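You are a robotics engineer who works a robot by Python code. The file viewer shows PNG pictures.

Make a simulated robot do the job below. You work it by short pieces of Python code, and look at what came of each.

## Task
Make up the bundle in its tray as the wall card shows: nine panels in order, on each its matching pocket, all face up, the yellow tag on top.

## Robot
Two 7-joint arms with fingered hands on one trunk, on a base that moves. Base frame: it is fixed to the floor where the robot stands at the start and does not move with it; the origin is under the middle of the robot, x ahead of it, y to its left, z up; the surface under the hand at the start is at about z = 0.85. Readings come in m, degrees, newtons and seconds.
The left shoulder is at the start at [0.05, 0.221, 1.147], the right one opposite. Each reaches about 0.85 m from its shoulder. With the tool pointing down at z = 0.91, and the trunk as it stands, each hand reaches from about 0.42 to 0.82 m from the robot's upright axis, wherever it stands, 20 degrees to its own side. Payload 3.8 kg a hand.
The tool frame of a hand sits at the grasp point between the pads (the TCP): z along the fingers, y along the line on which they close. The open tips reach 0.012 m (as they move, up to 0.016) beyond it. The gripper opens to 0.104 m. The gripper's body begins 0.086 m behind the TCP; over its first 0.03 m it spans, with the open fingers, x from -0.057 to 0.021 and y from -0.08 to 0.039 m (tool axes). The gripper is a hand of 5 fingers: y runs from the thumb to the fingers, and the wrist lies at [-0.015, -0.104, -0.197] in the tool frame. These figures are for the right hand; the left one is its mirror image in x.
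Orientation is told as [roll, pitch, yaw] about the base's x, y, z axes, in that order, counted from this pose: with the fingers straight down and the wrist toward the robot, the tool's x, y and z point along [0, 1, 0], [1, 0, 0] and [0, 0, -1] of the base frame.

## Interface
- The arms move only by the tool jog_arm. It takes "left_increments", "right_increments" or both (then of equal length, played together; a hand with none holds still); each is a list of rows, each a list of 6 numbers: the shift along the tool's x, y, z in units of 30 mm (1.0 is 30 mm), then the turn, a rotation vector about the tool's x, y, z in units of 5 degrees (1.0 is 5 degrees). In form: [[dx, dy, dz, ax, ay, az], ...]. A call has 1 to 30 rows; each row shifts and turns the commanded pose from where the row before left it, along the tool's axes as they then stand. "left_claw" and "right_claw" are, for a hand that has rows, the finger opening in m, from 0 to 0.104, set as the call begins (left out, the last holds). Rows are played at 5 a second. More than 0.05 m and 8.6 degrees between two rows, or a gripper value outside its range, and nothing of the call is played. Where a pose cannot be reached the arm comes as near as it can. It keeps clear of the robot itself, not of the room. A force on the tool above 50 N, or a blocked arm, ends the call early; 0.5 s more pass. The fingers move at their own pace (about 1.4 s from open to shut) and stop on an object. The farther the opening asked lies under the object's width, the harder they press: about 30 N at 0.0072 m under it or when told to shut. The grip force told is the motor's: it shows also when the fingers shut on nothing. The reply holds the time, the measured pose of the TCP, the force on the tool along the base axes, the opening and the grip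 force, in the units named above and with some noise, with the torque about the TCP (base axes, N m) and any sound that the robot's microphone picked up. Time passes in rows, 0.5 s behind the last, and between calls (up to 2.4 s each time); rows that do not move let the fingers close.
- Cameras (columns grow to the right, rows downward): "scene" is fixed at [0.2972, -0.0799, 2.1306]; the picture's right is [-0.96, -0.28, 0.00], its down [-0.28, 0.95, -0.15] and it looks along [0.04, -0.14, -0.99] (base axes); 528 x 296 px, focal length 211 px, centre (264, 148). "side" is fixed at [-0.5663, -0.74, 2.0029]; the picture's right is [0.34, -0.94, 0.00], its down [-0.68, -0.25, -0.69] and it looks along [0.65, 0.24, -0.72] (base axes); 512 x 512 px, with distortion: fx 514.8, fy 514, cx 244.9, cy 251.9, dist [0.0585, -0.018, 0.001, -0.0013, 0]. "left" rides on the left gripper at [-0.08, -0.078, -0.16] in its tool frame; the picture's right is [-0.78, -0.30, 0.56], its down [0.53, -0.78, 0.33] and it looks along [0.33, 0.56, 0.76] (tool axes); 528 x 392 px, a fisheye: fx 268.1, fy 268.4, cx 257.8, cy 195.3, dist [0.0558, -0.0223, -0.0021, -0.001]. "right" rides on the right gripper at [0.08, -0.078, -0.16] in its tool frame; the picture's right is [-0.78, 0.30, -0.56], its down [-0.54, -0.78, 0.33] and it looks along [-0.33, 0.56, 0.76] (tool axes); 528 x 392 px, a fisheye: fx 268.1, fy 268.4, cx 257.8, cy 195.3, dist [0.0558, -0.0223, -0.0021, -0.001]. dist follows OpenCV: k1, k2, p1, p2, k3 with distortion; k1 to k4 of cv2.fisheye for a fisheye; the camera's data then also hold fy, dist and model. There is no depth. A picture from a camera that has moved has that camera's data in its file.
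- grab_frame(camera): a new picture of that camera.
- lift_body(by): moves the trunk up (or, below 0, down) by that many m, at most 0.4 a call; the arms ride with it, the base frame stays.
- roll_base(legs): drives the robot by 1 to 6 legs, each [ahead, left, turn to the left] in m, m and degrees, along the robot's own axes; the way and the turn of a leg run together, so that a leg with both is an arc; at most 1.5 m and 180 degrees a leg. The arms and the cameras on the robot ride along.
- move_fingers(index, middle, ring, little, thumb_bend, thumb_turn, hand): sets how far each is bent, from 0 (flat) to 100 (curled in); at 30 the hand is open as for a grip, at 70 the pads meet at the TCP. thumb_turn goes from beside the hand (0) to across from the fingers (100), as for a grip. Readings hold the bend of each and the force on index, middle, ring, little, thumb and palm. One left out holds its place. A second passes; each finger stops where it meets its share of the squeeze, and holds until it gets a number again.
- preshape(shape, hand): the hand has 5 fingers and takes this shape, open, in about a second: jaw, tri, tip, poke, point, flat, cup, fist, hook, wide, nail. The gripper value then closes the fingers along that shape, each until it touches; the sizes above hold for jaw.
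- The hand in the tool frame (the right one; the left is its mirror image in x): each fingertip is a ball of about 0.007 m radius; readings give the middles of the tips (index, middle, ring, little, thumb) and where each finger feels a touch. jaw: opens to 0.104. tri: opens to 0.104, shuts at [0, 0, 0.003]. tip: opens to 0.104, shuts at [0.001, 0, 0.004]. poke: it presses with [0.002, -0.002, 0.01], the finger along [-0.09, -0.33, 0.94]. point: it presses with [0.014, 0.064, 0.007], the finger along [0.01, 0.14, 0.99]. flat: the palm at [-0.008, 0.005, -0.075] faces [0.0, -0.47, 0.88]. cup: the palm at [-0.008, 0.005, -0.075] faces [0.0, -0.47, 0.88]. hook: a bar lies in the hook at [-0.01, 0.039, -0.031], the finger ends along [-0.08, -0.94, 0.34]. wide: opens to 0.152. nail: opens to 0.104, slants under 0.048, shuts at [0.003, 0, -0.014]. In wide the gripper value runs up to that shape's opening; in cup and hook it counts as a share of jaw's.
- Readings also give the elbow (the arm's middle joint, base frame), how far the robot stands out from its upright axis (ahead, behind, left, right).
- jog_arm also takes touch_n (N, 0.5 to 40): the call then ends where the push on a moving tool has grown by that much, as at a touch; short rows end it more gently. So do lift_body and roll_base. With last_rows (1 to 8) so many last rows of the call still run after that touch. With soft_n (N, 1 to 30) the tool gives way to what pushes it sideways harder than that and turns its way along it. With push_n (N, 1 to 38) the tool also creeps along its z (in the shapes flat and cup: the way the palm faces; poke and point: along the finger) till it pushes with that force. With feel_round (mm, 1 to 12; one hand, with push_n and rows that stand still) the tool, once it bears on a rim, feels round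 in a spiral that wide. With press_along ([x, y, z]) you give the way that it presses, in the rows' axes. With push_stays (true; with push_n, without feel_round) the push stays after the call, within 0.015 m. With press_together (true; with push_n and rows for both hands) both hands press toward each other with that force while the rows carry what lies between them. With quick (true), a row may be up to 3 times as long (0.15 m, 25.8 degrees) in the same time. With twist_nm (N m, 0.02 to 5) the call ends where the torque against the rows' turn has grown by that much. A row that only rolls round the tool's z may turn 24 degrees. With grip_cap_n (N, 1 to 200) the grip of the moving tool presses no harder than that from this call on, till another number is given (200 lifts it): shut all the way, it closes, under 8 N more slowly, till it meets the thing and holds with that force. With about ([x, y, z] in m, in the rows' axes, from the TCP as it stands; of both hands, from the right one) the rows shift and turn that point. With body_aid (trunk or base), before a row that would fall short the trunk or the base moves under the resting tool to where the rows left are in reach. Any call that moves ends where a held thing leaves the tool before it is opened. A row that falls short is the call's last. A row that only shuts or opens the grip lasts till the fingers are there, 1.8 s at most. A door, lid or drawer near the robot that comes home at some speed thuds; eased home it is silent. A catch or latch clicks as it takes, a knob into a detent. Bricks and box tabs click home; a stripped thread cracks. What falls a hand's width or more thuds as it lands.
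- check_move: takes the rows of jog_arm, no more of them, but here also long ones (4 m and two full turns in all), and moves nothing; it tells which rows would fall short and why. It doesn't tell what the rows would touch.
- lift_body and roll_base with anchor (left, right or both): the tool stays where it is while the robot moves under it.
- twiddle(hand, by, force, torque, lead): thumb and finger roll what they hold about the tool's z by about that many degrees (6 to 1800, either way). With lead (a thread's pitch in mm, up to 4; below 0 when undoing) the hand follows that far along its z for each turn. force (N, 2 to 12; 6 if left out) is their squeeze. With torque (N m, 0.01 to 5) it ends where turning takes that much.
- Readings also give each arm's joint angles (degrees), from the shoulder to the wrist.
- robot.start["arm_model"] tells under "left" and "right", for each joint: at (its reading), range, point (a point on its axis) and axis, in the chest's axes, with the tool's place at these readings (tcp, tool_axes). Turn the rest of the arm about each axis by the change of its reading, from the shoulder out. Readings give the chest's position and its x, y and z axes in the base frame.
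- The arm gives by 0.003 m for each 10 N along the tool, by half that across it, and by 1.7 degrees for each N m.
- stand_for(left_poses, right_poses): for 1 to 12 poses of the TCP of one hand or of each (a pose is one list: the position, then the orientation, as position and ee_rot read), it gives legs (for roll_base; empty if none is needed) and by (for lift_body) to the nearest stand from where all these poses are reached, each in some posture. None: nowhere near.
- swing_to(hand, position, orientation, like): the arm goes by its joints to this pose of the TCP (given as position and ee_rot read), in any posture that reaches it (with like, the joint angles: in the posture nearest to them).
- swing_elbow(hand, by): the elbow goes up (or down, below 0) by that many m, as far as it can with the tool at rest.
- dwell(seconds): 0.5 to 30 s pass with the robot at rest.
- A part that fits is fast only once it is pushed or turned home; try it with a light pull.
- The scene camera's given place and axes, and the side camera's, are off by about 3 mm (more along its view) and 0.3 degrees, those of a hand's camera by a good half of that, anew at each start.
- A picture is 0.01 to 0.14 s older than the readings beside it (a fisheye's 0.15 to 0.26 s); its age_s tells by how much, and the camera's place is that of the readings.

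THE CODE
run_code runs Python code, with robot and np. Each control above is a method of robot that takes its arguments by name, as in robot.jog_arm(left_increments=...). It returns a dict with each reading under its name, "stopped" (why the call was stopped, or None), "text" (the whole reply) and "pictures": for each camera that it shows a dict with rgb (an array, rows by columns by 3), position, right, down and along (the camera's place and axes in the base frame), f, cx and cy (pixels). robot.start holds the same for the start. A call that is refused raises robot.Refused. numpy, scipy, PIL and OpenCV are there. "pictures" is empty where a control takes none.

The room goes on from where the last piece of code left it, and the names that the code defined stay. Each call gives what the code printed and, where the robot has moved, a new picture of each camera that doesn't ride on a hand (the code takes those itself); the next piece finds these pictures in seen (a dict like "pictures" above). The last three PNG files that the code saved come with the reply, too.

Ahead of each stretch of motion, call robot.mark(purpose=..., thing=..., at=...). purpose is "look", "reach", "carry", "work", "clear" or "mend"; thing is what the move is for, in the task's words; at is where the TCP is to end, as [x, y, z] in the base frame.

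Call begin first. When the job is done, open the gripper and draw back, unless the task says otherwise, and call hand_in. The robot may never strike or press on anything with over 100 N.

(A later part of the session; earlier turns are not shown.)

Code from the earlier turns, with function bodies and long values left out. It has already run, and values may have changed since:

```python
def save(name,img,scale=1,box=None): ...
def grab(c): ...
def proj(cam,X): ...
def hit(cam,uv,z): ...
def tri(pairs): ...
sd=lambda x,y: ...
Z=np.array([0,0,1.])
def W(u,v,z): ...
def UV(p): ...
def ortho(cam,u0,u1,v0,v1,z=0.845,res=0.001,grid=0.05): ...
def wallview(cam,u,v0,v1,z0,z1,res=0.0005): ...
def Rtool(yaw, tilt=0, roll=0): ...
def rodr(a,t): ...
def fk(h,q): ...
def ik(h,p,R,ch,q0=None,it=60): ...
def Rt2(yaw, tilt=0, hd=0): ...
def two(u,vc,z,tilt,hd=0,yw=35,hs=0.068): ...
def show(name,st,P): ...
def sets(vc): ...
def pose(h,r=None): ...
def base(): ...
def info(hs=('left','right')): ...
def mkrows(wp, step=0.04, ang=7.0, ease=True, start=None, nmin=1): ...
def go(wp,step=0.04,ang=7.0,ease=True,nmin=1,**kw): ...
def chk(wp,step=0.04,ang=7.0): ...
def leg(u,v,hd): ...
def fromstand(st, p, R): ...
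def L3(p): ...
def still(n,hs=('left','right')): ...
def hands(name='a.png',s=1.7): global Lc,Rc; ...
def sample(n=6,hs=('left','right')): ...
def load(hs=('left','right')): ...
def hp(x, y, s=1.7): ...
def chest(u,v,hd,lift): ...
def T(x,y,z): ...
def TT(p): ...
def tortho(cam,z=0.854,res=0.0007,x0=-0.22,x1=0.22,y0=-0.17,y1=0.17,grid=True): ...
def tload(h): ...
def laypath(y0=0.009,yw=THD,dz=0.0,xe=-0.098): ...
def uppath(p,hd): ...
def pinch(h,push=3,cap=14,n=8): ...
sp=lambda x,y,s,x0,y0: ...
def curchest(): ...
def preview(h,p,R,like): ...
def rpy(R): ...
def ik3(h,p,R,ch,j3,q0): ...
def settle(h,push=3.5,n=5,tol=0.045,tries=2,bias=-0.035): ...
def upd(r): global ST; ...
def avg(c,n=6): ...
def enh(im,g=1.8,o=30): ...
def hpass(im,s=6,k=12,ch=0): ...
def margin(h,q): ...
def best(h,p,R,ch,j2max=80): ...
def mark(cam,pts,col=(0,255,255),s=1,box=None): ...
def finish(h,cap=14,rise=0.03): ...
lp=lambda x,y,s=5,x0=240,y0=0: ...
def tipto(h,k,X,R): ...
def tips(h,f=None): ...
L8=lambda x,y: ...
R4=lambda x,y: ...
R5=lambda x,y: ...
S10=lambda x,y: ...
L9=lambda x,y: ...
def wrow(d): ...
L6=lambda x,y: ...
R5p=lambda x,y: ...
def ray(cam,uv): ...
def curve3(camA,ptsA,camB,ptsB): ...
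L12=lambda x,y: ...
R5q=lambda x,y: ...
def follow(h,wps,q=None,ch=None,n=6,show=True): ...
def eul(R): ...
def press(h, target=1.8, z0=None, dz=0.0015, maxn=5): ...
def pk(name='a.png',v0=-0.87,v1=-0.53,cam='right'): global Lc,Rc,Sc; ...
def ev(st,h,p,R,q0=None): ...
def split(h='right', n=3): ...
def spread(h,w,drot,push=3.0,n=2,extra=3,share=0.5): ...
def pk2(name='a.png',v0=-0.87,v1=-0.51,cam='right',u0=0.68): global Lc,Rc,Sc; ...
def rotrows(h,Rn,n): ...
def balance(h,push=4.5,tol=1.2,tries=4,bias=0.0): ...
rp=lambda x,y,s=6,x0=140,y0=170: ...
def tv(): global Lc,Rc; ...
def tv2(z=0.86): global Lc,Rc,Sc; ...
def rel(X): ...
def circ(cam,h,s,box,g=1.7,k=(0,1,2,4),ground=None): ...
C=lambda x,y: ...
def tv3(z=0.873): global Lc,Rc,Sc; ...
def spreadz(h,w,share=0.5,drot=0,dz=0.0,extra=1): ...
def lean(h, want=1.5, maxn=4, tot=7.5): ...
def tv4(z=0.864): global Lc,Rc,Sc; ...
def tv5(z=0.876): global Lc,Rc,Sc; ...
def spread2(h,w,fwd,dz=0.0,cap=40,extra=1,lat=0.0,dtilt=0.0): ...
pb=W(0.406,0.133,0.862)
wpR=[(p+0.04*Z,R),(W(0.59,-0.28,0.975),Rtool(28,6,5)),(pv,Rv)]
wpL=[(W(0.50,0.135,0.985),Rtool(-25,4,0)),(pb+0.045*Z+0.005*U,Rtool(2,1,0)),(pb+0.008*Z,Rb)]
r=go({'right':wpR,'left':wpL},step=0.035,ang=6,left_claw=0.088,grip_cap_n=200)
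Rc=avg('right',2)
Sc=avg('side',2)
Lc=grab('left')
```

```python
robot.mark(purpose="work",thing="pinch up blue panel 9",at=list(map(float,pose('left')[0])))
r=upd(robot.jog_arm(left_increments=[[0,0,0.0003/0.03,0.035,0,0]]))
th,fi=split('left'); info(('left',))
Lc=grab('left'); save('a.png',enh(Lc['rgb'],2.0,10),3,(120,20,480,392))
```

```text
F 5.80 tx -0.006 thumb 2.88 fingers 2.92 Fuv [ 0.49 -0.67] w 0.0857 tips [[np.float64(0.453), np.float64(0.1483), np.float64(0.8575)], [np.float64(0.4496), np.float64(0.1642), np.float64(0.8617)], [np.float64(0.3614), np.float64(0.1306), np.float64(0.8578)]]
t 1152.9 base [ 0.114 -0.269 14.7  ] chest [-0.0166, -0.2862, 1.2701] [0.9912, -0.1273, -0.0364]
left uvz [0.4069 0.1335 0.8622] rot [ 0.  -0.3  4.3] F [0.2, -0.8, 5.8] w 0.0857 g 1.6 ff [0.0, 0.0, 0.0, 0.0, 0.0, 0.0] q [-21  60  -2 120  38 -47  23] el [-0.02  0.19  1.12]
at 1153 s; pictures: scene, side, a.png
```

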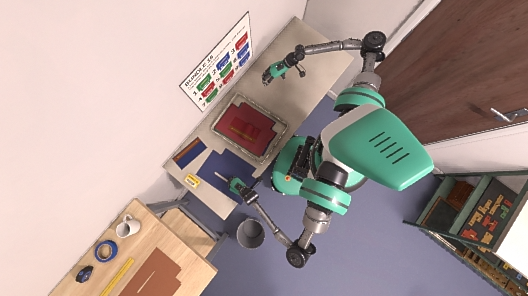

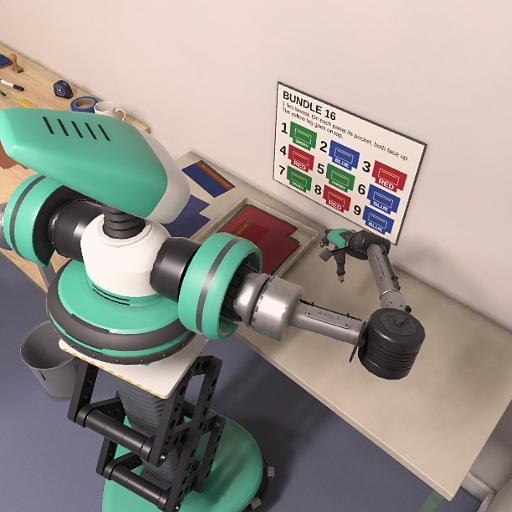

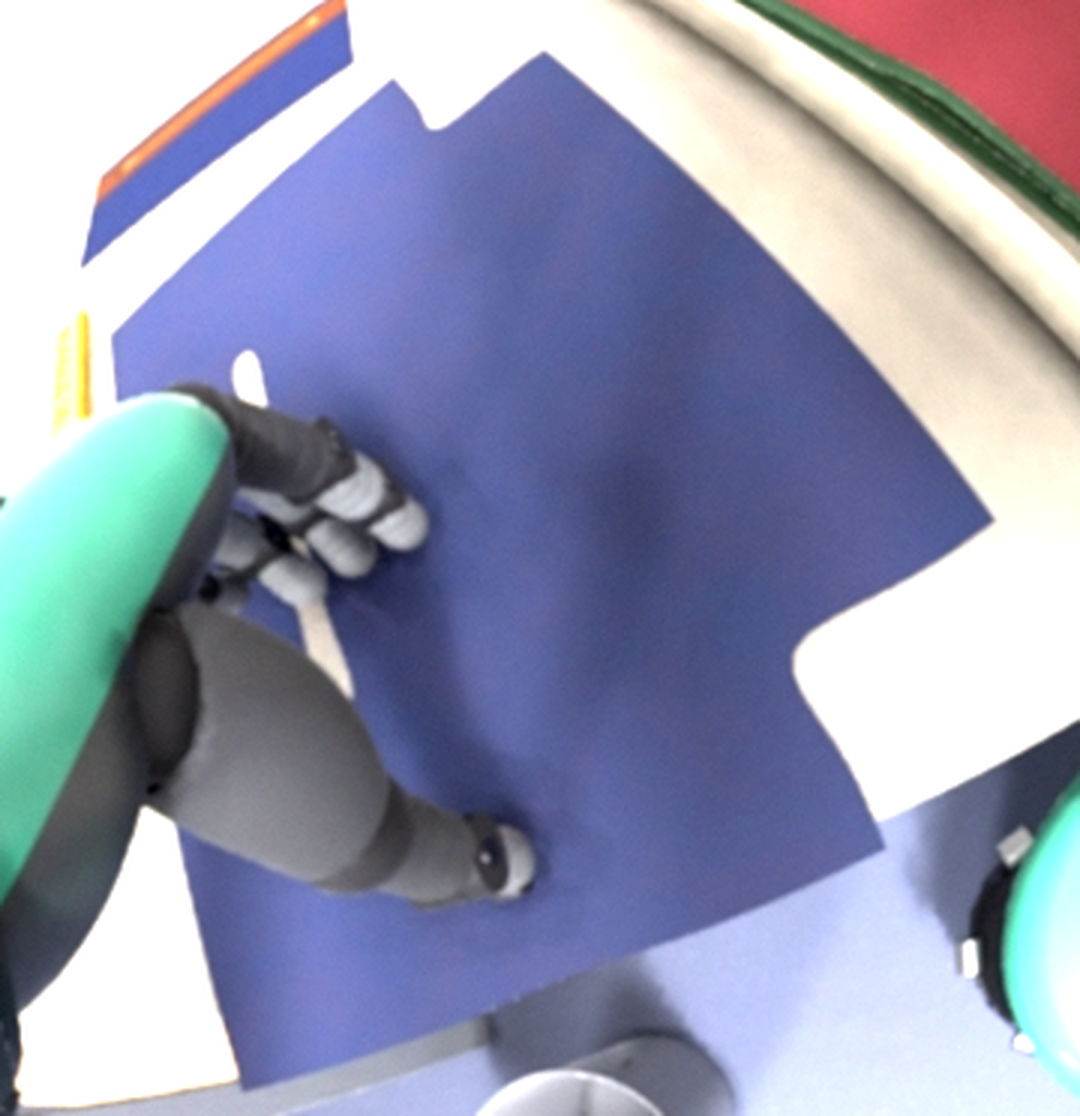

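```python
r=upd(robot.jog_arm(left_increments=[[0]*6]*3,left_claw=0.058))
th,fi=split('left'); info(('left',))
Lc=grab('left'); save('a.png',enh(Lc['rgb'],2.0,10),3,(120,20,480,392))
```

```text
STOPPED: stopped in row 3 (left hand): the held thing left the tool; the commanded pose is now the measured one
  F 6.46 tx 0.057 thumb 4.26 fingers 2.20 Fuv [ 0.02 -0.19] w 0.0551 tips [[np.float64(0.4436), np.float64(0.1486), np.float64(0.8588)], [np.float64(0.4416), np.float64(0.1648), np.float64(0.8623)], [np.float64(0.375), np.float64(0.1326), np.float64(0.8601)]]
t 1154.1 base [ 0.114 -0.269 14.7  ] chest [-0.0163, -0.2861, 1.2701] [0.9912, -0.1273, -0.0367]
left uvz [0.4073 0.1351 0.8626] rot [ 0.  -0.5  4.3] F [0.1, -0.1, 4.4] w 0.0551 g 0.1 ff [0.0, 0.0, 0.0, 0.1, 0.0, 0.0] q [-21  59  -2 120  38 -47  23] el [-0.02  0.19  1.12]
at 1154 s; pictures: scene, side, a.png
```

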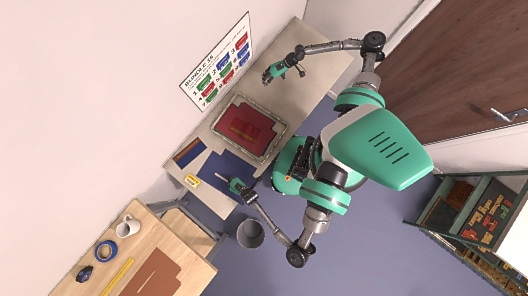

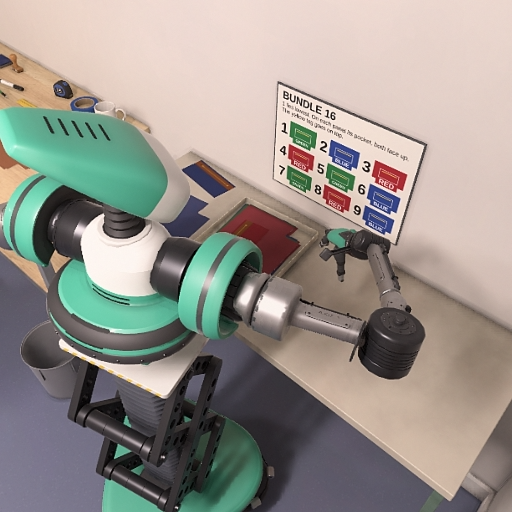

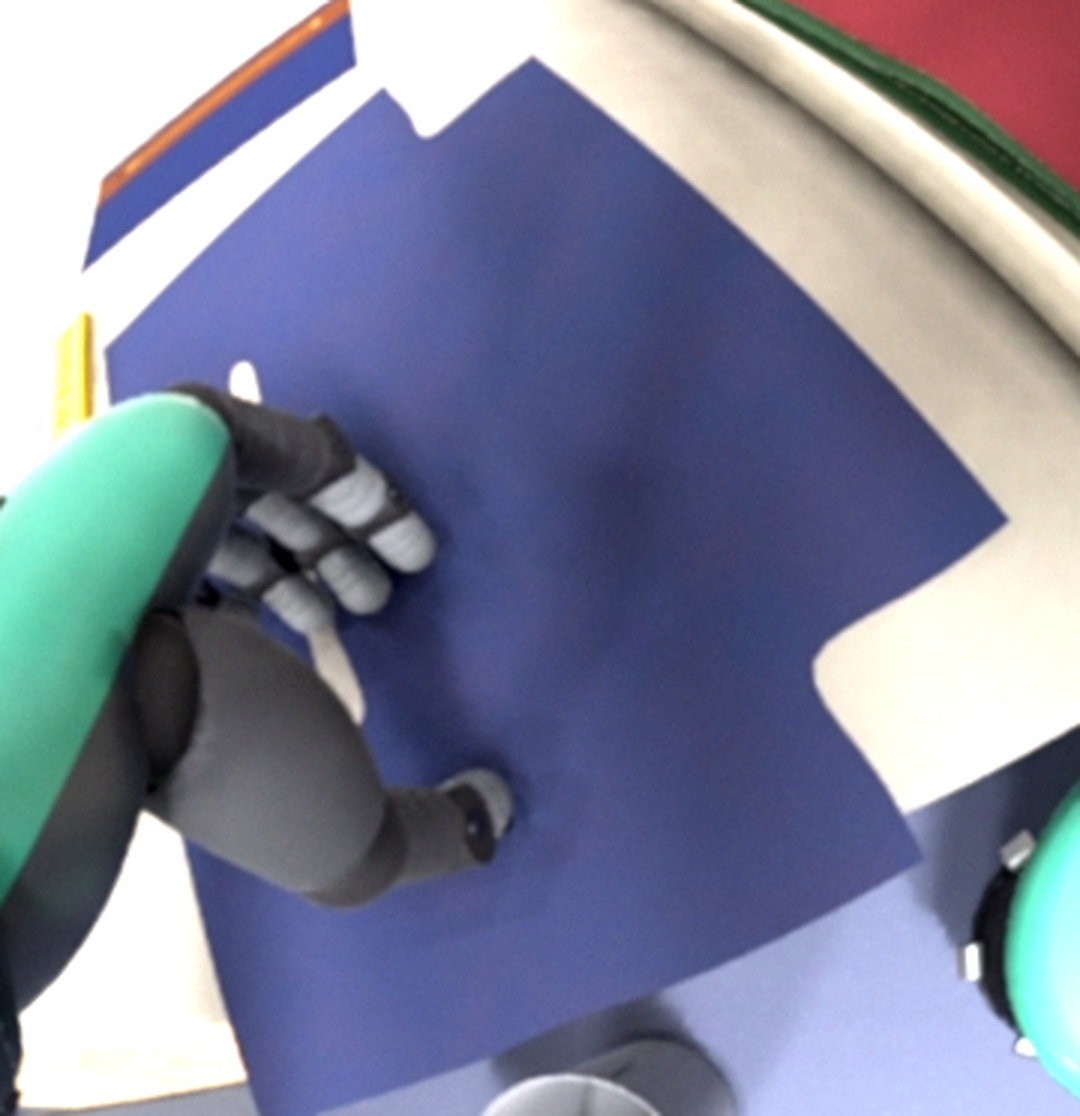

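```python
r=upd(robot.jog_arm(left_increments=[[0,0,0.0018/0.03,0.02,0,0],[0]*6,[0]*6]))
print(r['stopped'])
th,fi=split('left'); info(('left',))
Lc=grab('left'); save('a.png',enh(Lc['rgb'],2.0,10),3,(120,20,480,392))
```

```text
None
  F 6.82 tx 0.218 thumb 6.34 fingers 0.48 Fuv [0.33 0.08] w 0.0581 tips [[np.float64(0.4422), np.float64(0.1485), np.float64(0.8594)], [np.float64(0.4415), np.float64(0.1645), np.float64(0.8624)], [np.float64(0.3703), np.float64(0.1319), np.float64(0.8593)]]
t 1155.4 base [ 0.114 -0.269 14.7  ] chest [-0.0168, -0.2862, 1.2701] [0.9912, -0.1272, -0.0363]
left uvz [0.4072 0.1349 0.8627] rot [ 0.  -0.5  4.3] F [-0.7, 0.5, 8.2] w 0.0581 g 0.1 ff [0.0, 0.1, 0.1, 0.1, 0.0, 0.0] q [-21  59  -2 120  38 -47  23] el [-0.02  0.19  1.12]
at 1156 s; pictures: scene, side, a.png
```

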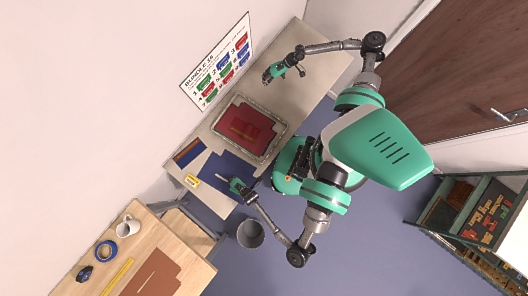

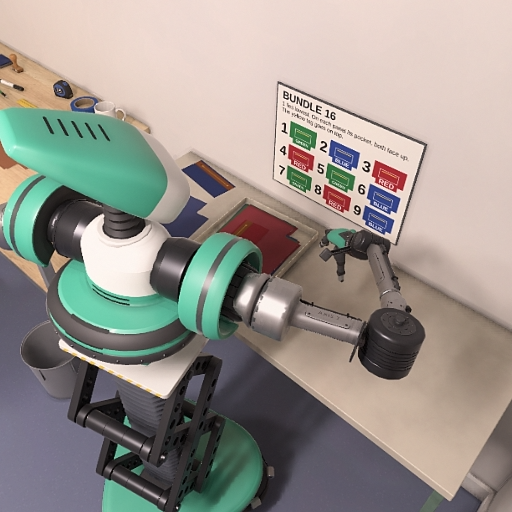

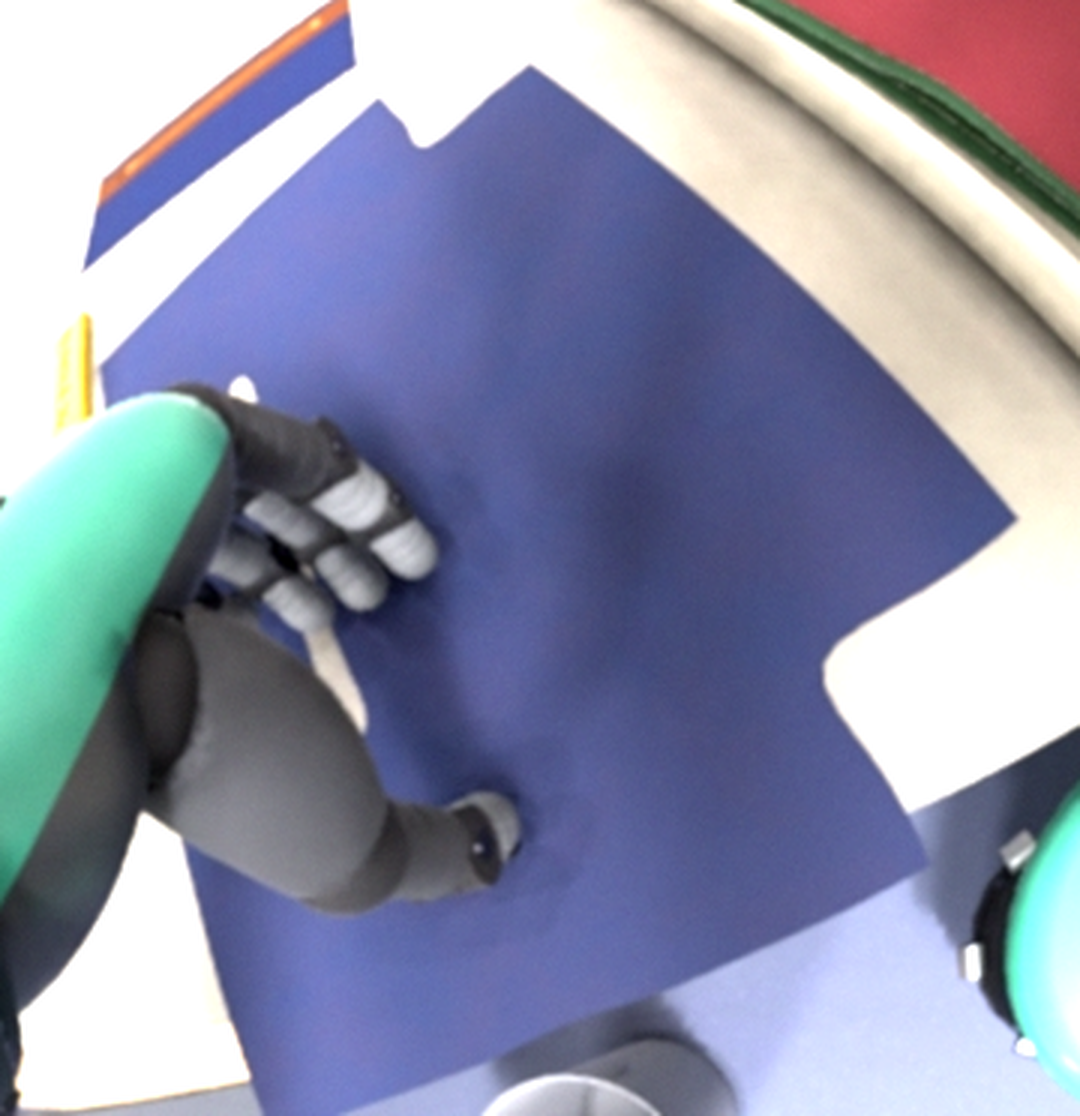

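```python
robot.mark(purpose="mend",thing="pinch up blue panel 9 again",at=list(map(float,pose('left')[0])))
r=upd(robot.jog_arm(left_increments=[[0,0,-0.0008/0.03,0.15,0,0]]))
th,fi=split('left'); info(('left',))
```

```text
F 7.20 tx -0.004 thumb 3.44 fingers 3.76 Fuv [-1.5  -0.29] w 0.058 tips [[np.float64(0.4407), np.float64(0.1464), np.float64(0.8584)], [np.float64(0.4417), np.float64(0.1629), np.float64(0.8614)], [np.float64(0.3714), np.float64(0.1298), np.float64(0.8585)]]
t 1156.2 base [ 0.114 -0.269 14.7  ] chest [-0.0169, -0.2861, 1.2701] [0.9912, -0.1272, -0.0362]
left uvz [0.4075 0.1332 0.8622] rot [-0.3  0.1  4.3] F [-1.5, 0.3, 7.2] w 0.058 g 0.1 ff [0.0, 0.1, 0.1, 0.0, 0.0, 0.1] q [-20  60  -3 120  39 -48  22] el [-0.02  0.19  1.12]
at 1156 s; pictures: scene, side
```

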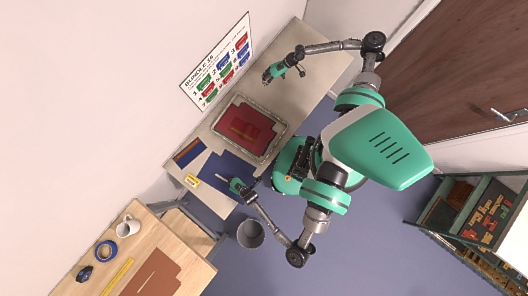

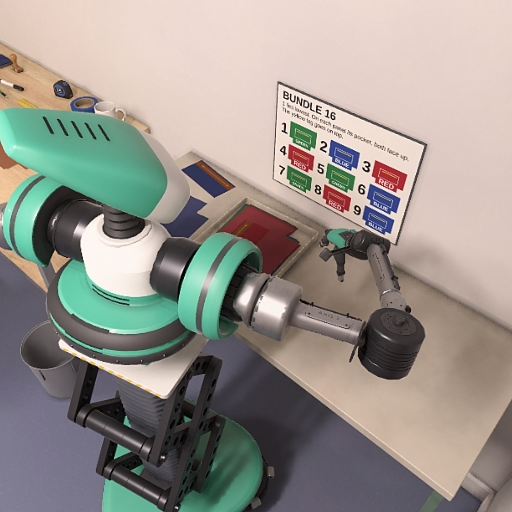

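```python
r=upd(robot.jog_arm(left_increments=[[0,0,-0.0007/0.03,0.12,0,0]]))
th,fi=split('left')
if th<1.2:
    r=upd(robot.jog_arm(left_increments=[[0,0.001/0.03,0,0,0,0]]*3,left_claw=0.095))
    th,fi=split('left')
info(('left',))
Lc=grab('left'); save('a.png',enh(Lc['rgb'],2.0,10),3,(120,20,480,392))
```

```text
F 5.40 tx -0.175 thumb 0.13 fingers 5.27 Fuv [-1.02 -0.42] w 0.0579 tips [[np.float64(0.4411), np.float64(0.1466), np.float64(0.8585)], [np.float64(0.4422), np.float64(0.1631), np.float64(0.8615)], [np.float64(0.371), np.float64(0.1298), np.float64(0.8598)]]
  F 3.90 tx -0.295 thumb -0.70 fingers 4.60 Fuv [1.02 0.42] w 0.0944 tips [[np.float64(0.4669), np.float64(0.1496), np.float64(0.8594)], [np.float64(0.4644), np.float64(0.1666), np.float64(0.8619)], [np.float64(0.357), np.float64(0.1308), np.float64(0.8602)]]
t 1159.2 base [ 0.114 -0.269 14.7  ] chest [-0.0165, -0.2861, 1.2701] [0.9912, -0.1273, -0.0365]
left uvz [0.4121 0.1353 0.8626] rot [-0.1  0.4  4.2] F [1.1, 0.0, 3.9] w 0.0944 g 0.0 ff [0.0, 0.0, 0.0, 0.0, 0.1, 0.1] q [-18  60  -4 119  39 -48  22] el [-0.01  0.19  1.12]
at 1159 s; pictures: scene, side, a.png
```

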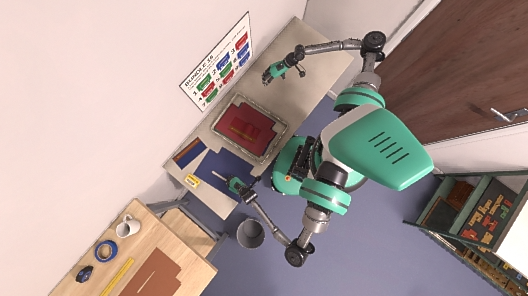

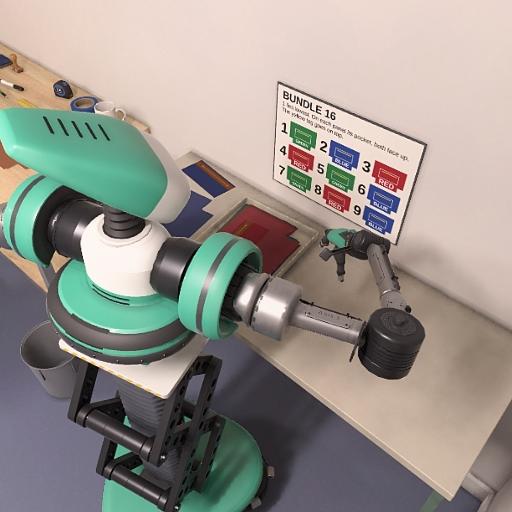

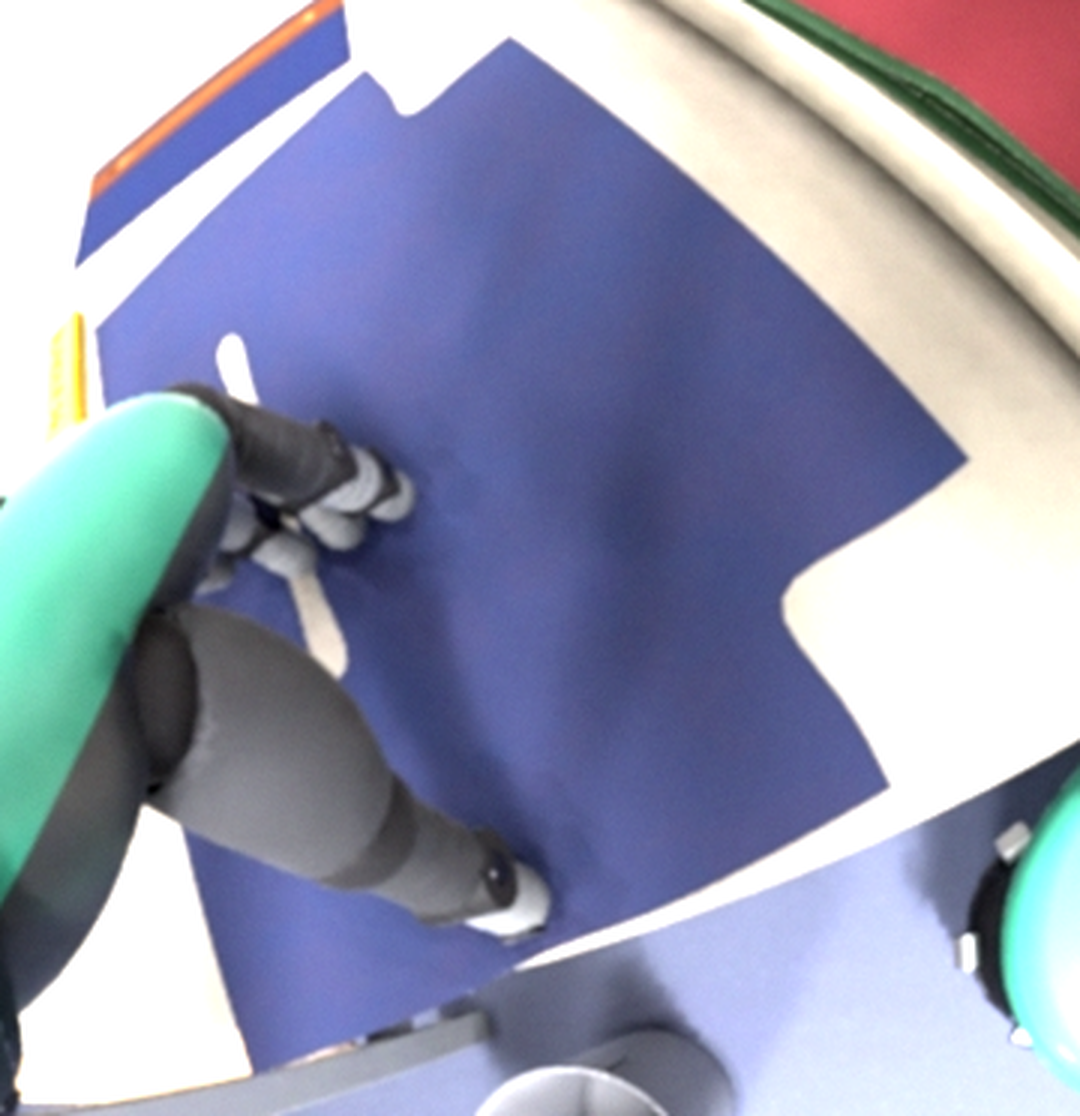

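```python
Lc=avg('left',2);Cc=avg('scene',4)
save('a.png',np.hstack([ortho(Lc,0.28,0.86,-0.02,0.38,z=0.853,res=0.0007),ortho(Cc,0.28,0.86,-0.02,0.38,z=0.853,res=0.0007)]))
r=upd(robot.jog_arm(left_increments=[[0,0,0.0013/0.03,-0.16,0,0]]))
th,fi=split('left'); info(('left',))
```

```text
F 4.60 tx -0.206 thumb 0.38 fingers 4.22 Fuv [0.63 0.58] w 0.094 tips [[np.float64(0.4651), np.float64(0.1506), np.float64(0.8583)], [np.float64(0.4645), np.float64(0.1668), np.float64(0.8624)], [np.float64(0.3571), np.float64(0.1311), np.float64(0.8592)]]
t 1159.8 base [ 0.114 -0.269 14.7  ] chest [-0.0166, -0.2862, 1.2701] [0.9912, -0.1273, -0.0365]
left uvz [0.4122 0.1356 0.8623] rot [ 0.2 -0.3  4.2] F [0.8, 0.3, 4.6] w 0.094 g 0.1 ff [0.0, 0.0, 0.0, 0.0, 0.0, 0.0] q [-19  59  -4 120  38 -48  22] el [-0.01  0.19  1.12]
at 1160 s; pictures: scene, side, a.png
```

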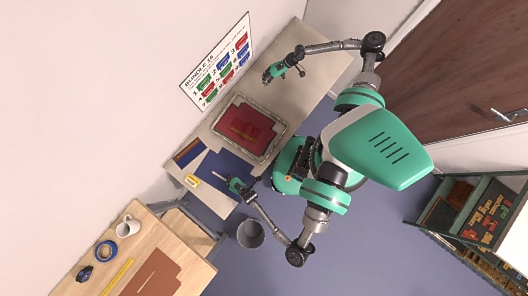

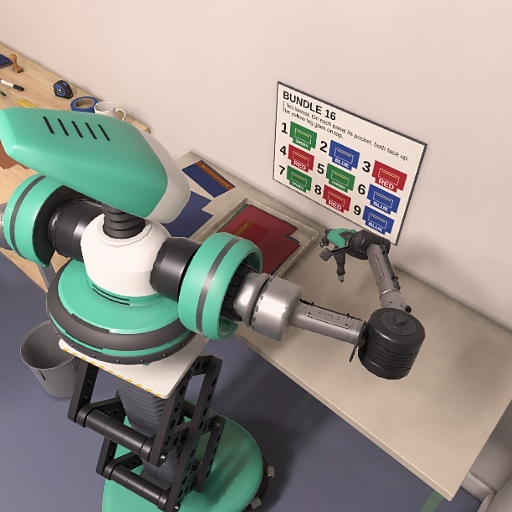

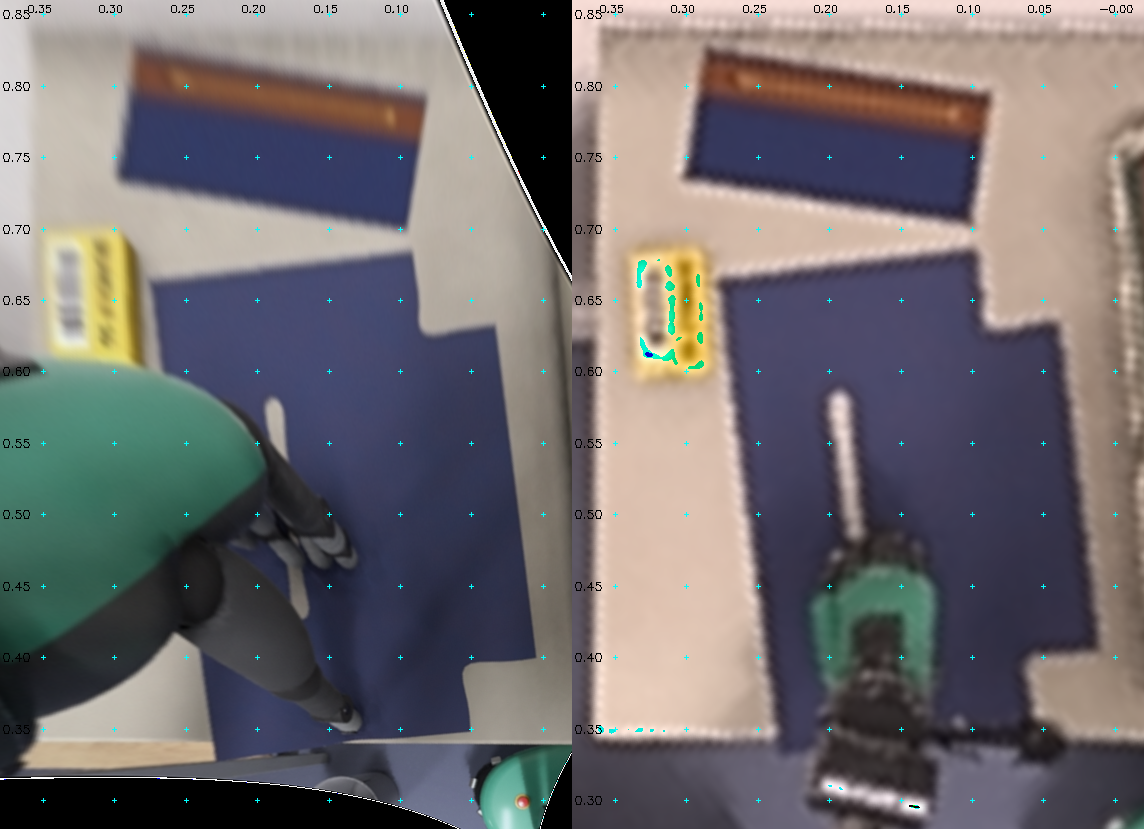

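```python
robot.mark(purpose="work",thing="pinch up blue panel 9",at=list(map(float,pose('left')[0])))
r=upd(robot.jog_arm(left_increments=[[0,0,0.0006/0.03,-0.01,0,0]]))
th,fi=split('left')
r=upd(robot.jog_arm(left_increments=[[0]*6]*2,left_claw=0.058))
th,fi=split('left'); info(('left',))
Lc=grab('left'); save('a.png',enh(Lc['rgb'],2.0,10),3,(120,20,480,392))
```

```text
F 6.40 tx -0.218 thumb 1.15 fingers 5.25 Fuv [1.53 1.27] w 0.0943 tips [[np.float64(0.4652), np.float64(0.1507), np.float64(0.8586)], [np.float64(0.4646), np.float64(0.1669), np.float64(0.8626)], [np.float64(0.3572), np.float64(0.1313), np.float64(0.8589)]]
  F 6.51 tx -0.054 thumb 2.61 fingers 3.90 Fuv [ 0.54 -0.33] w 0.0636 tips [[np.float64(0.4517), np.float64(0.1497), np.float64(0.8595)], [np.float64(0.4464), np.float64(0.165), np.float64(0.8624)], [np.float64(0.3718), np.float64(0.1329), np.float64(0.8594)]]
t 1161.3 base [ 0.114 -0.269 14.7  ] chest [-0.0167, -0.2861, 1.2701] [0.9912, -0.1272, -0.0363]
left uvz [0.412  0.1357 0.8624] rot [ 0.1 -0.3  4.2] F [0.5, -0.2, 6.9] w 0.0636 g 21.2 ff [0.0, 0.1, 0.0, 0.0, 0.1, 0.1] q [-19  59  -4 120  38 -47  22] el [-0.02  0.19  1.12]
at 1161 s; pictures: scene, side, a.png
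```

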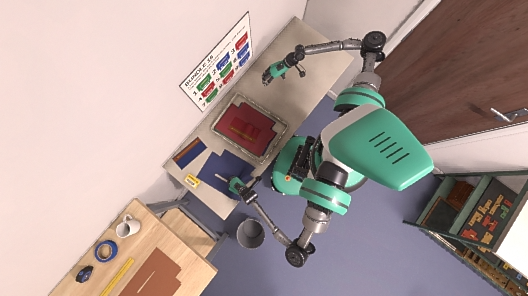

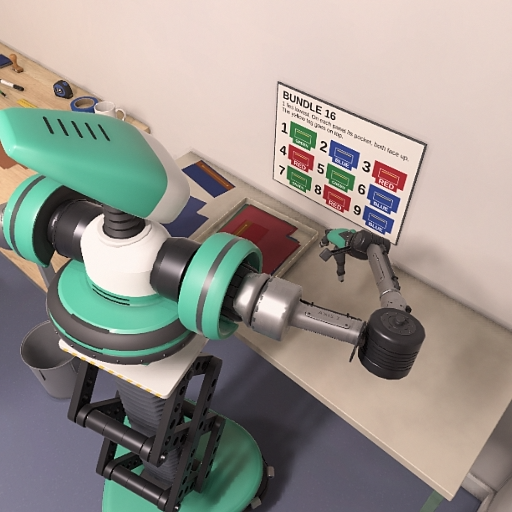

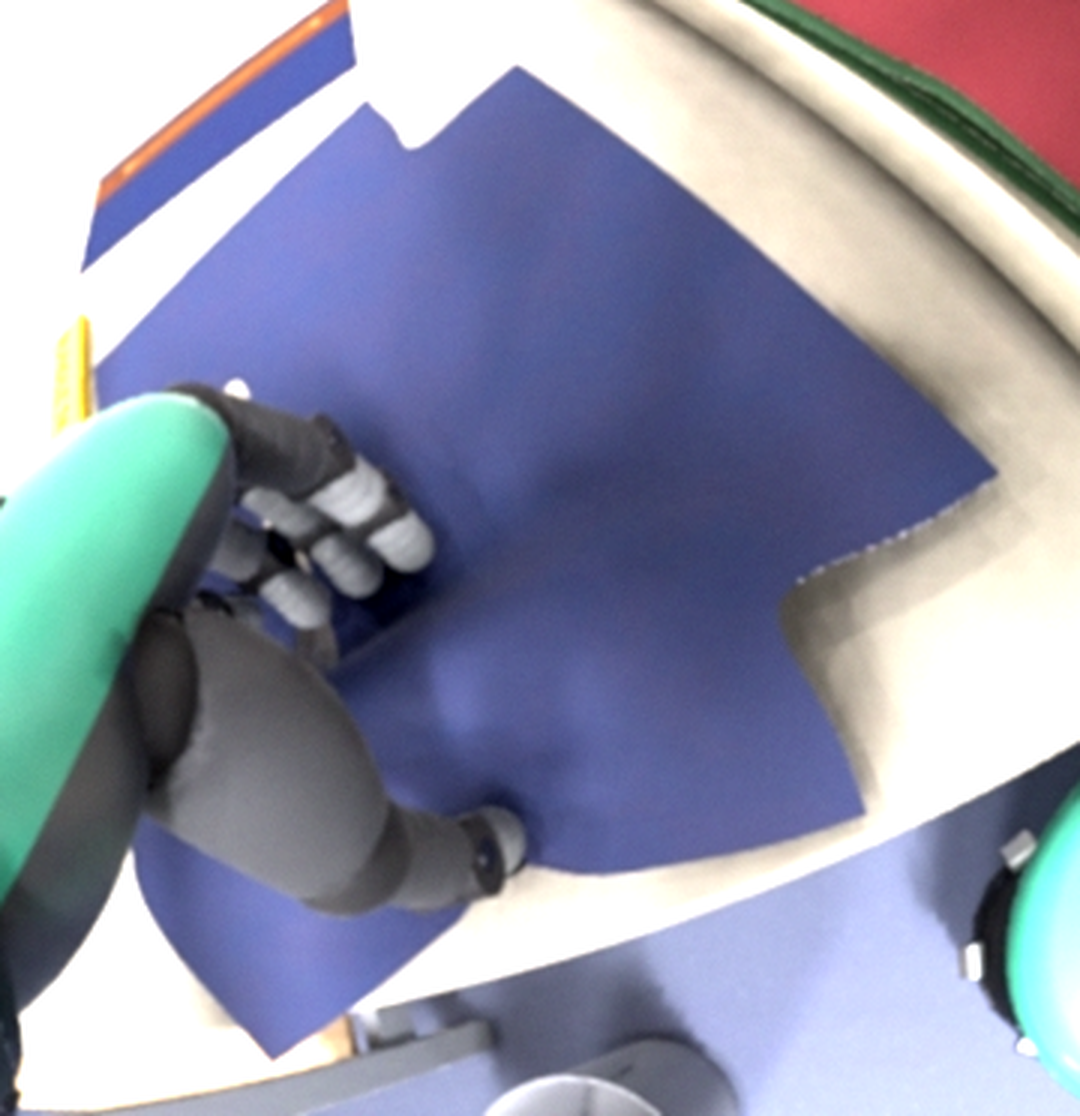

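```python
finish('left',cap=11)
info(('left',))
Lc=grab('left'); save('a.png',enh(Lc['rgb'],2.0,10),3,(120,20,480,392))
```

```text
w 0.0097 11.0 [ 6.101 -0.016]
t 1164.3 base [ 0.114 -0.269 14.7  ] chest [-0.0167, -0.2859, 1.2701] [0.9912, -0.1272, -0.0364]
left uvz [0.4106 0.1362 0.8623] rot [-0.1 -0.1  4.2] F [-0.2, 0.3, 6.1] w 0.0097 g 11.0 ff [0.0, 0.0, 0.0, 0.0, 0.1, 0.0] q [-19  59  -4 120  38 -48  22] el [-0.02  0.19  1.12]
at 1164 s; pictures: scene, side, a.png
```

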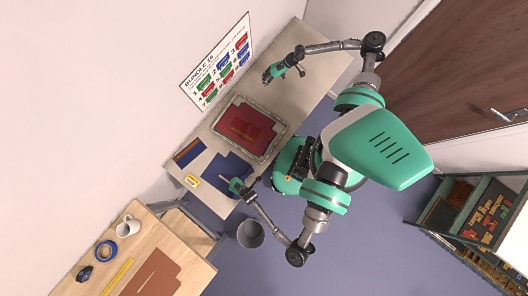

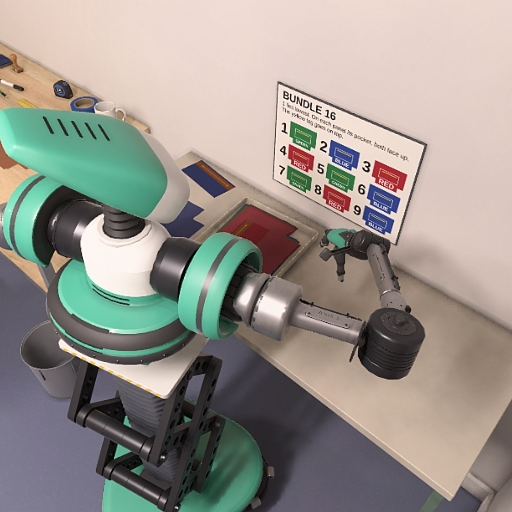

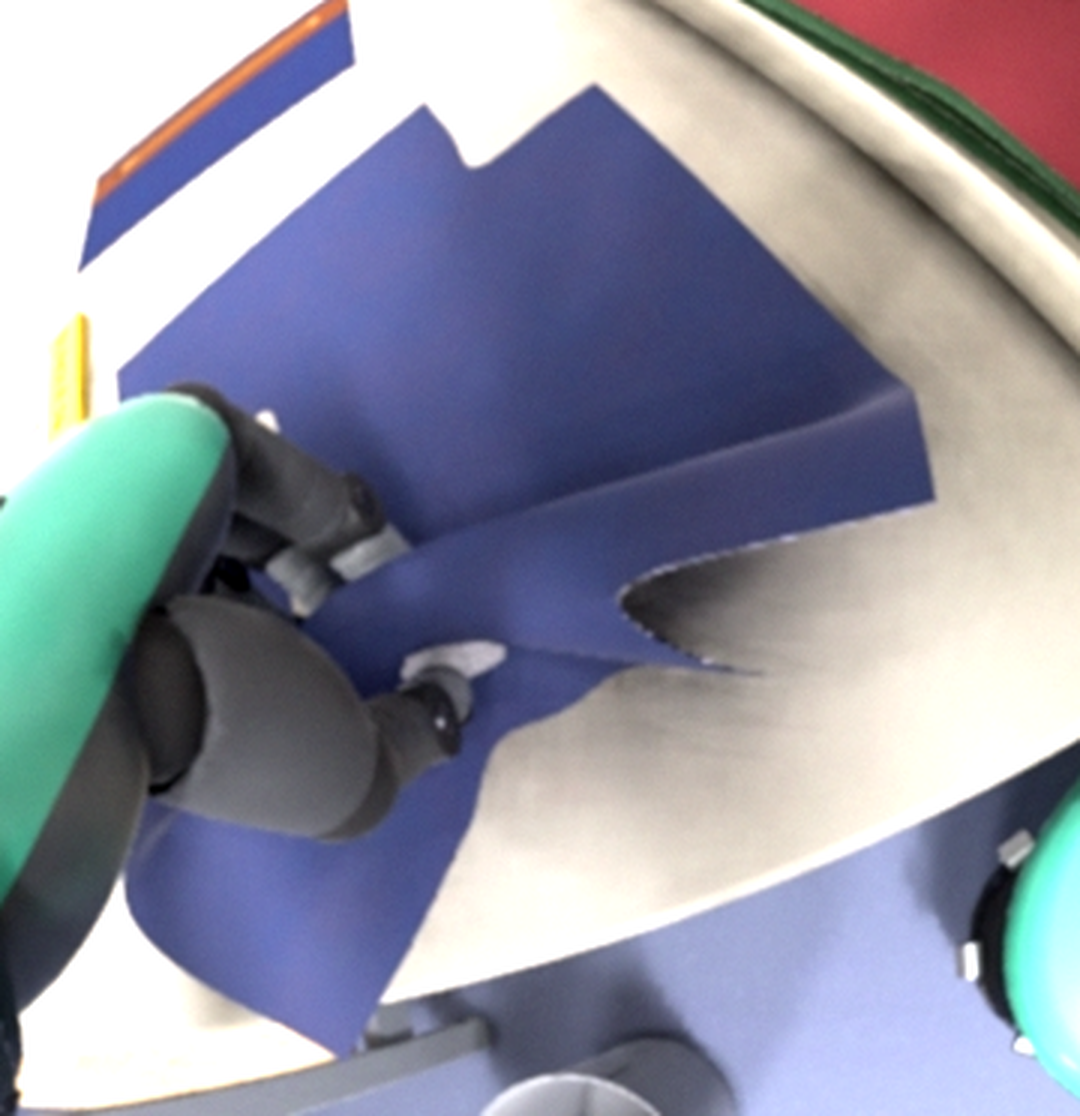

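```python
p,R=pose('left')
robot.mark(purpose="carry",thing="blue panel 9 into the tray",at=list(map(float,T(0.125,0.01,1.18))))
upL=uppath(p,4.2)
wp=[(p+0.012*Z,R)]+upL[:2]
r=go({'left':wp},step=0.025,ang=4)
print(r['stopped']); info(('left',)); hands('a.png')
```

```text
None
t 1167.4 base [ 0.114 -0.269 14.7  ] chest [-0.0154, -0.2853, 1.2706] [0.9912, -0.1273, -0.0369]
left uvz [0.5484 0.1455 1.0864] rot [  0.  -16.8   4.2] F [0.3, -0.5, 0.1] w 0.0081 g 10.8 ff [0.1, 0.0, 0.1, 0.0, 0.0, 0.1] q [ 22  59 -11 118  48 -62  22] el [0.09 0.22 1.13]
at 1168 s; pictures: scene, side, a.png
```

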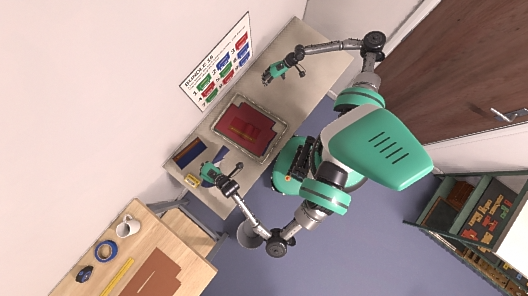

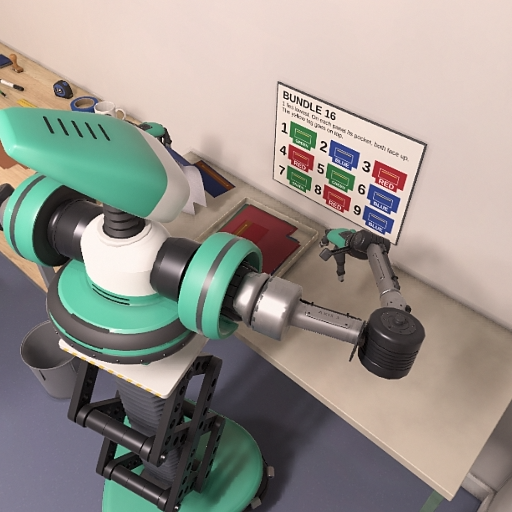

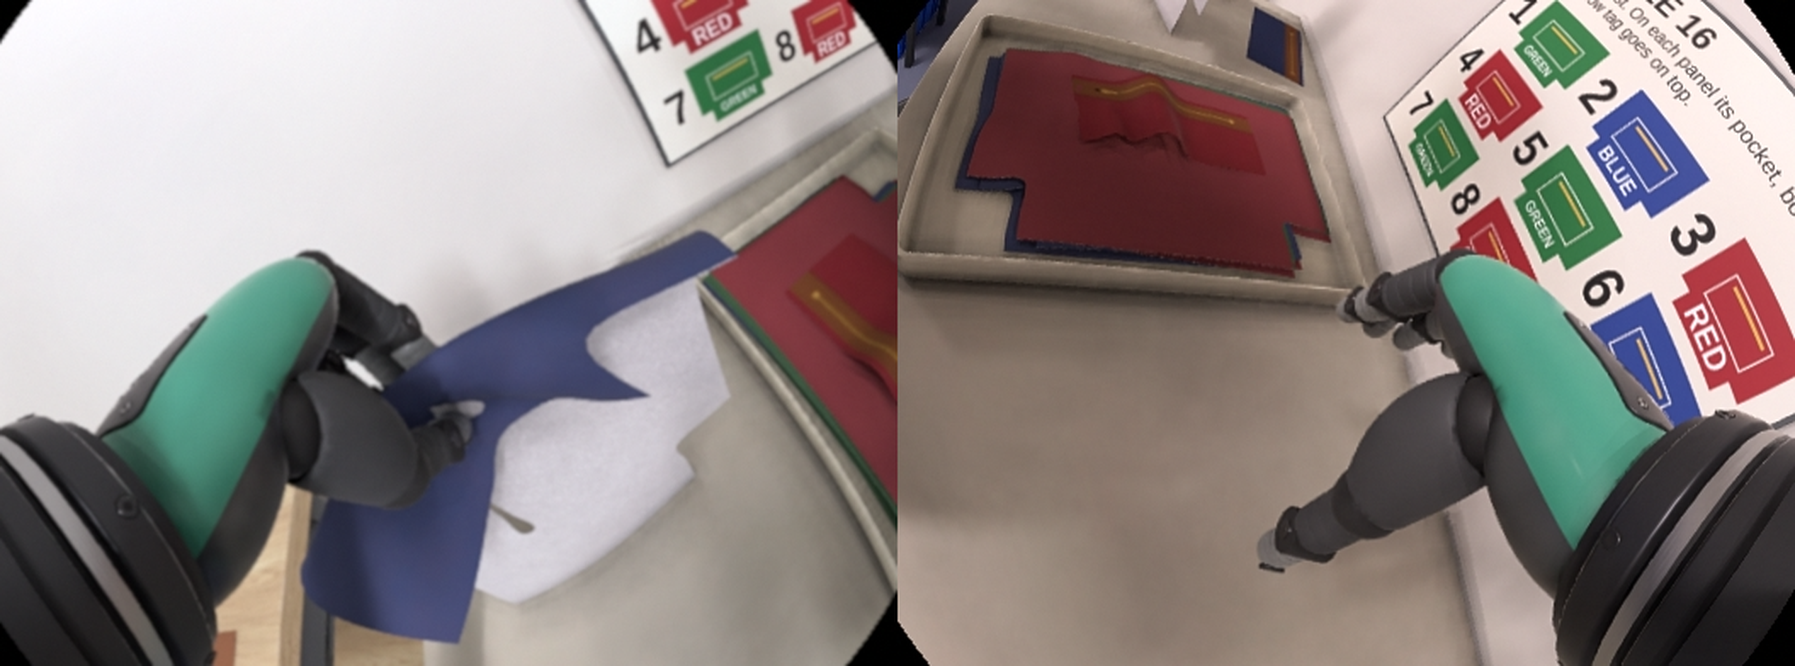

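```python
wp=[(W(0.61,0.12,1.17),Rtool(2,19,0)),(T(0.135,0.01,1.17),Rtool(-8,20,0))]
r=go({'left':wp},step=0.025,ang=4)
print(r['stopped']); info(('left',)); 
Lc=avg('left',2);Rc=avg('right',2);Sc=avg('side',3)
save('a.png',np.hstack([Lc['rgb'],Rc['rgb']]),1.7)
save('b.png',enh(Sc['rgb'],1.4,0),5,(190,110,350,290))
```

```text
None
t 1173.1 base [ 0.114 -0.269 14.7  ] chest [-0.0153, -0.2854, 1.2706] [0.9912, -0.1272, -0.0364]
left uvz [ 0.7142 -0.1379  1.1692] rot [ -0.1 -20.2  -7.8] F [0.3, 0.1, -0.2] w 0.007 g 11.1 ff [0.0, 0.0, 0.0, 0.0, 0.0, 0.1] q [ 64  13 -45  90  28 -73  28] el [0.32 0.06 1.15]
at 1174 s; pictures: scene, side, a.png, b.png
```

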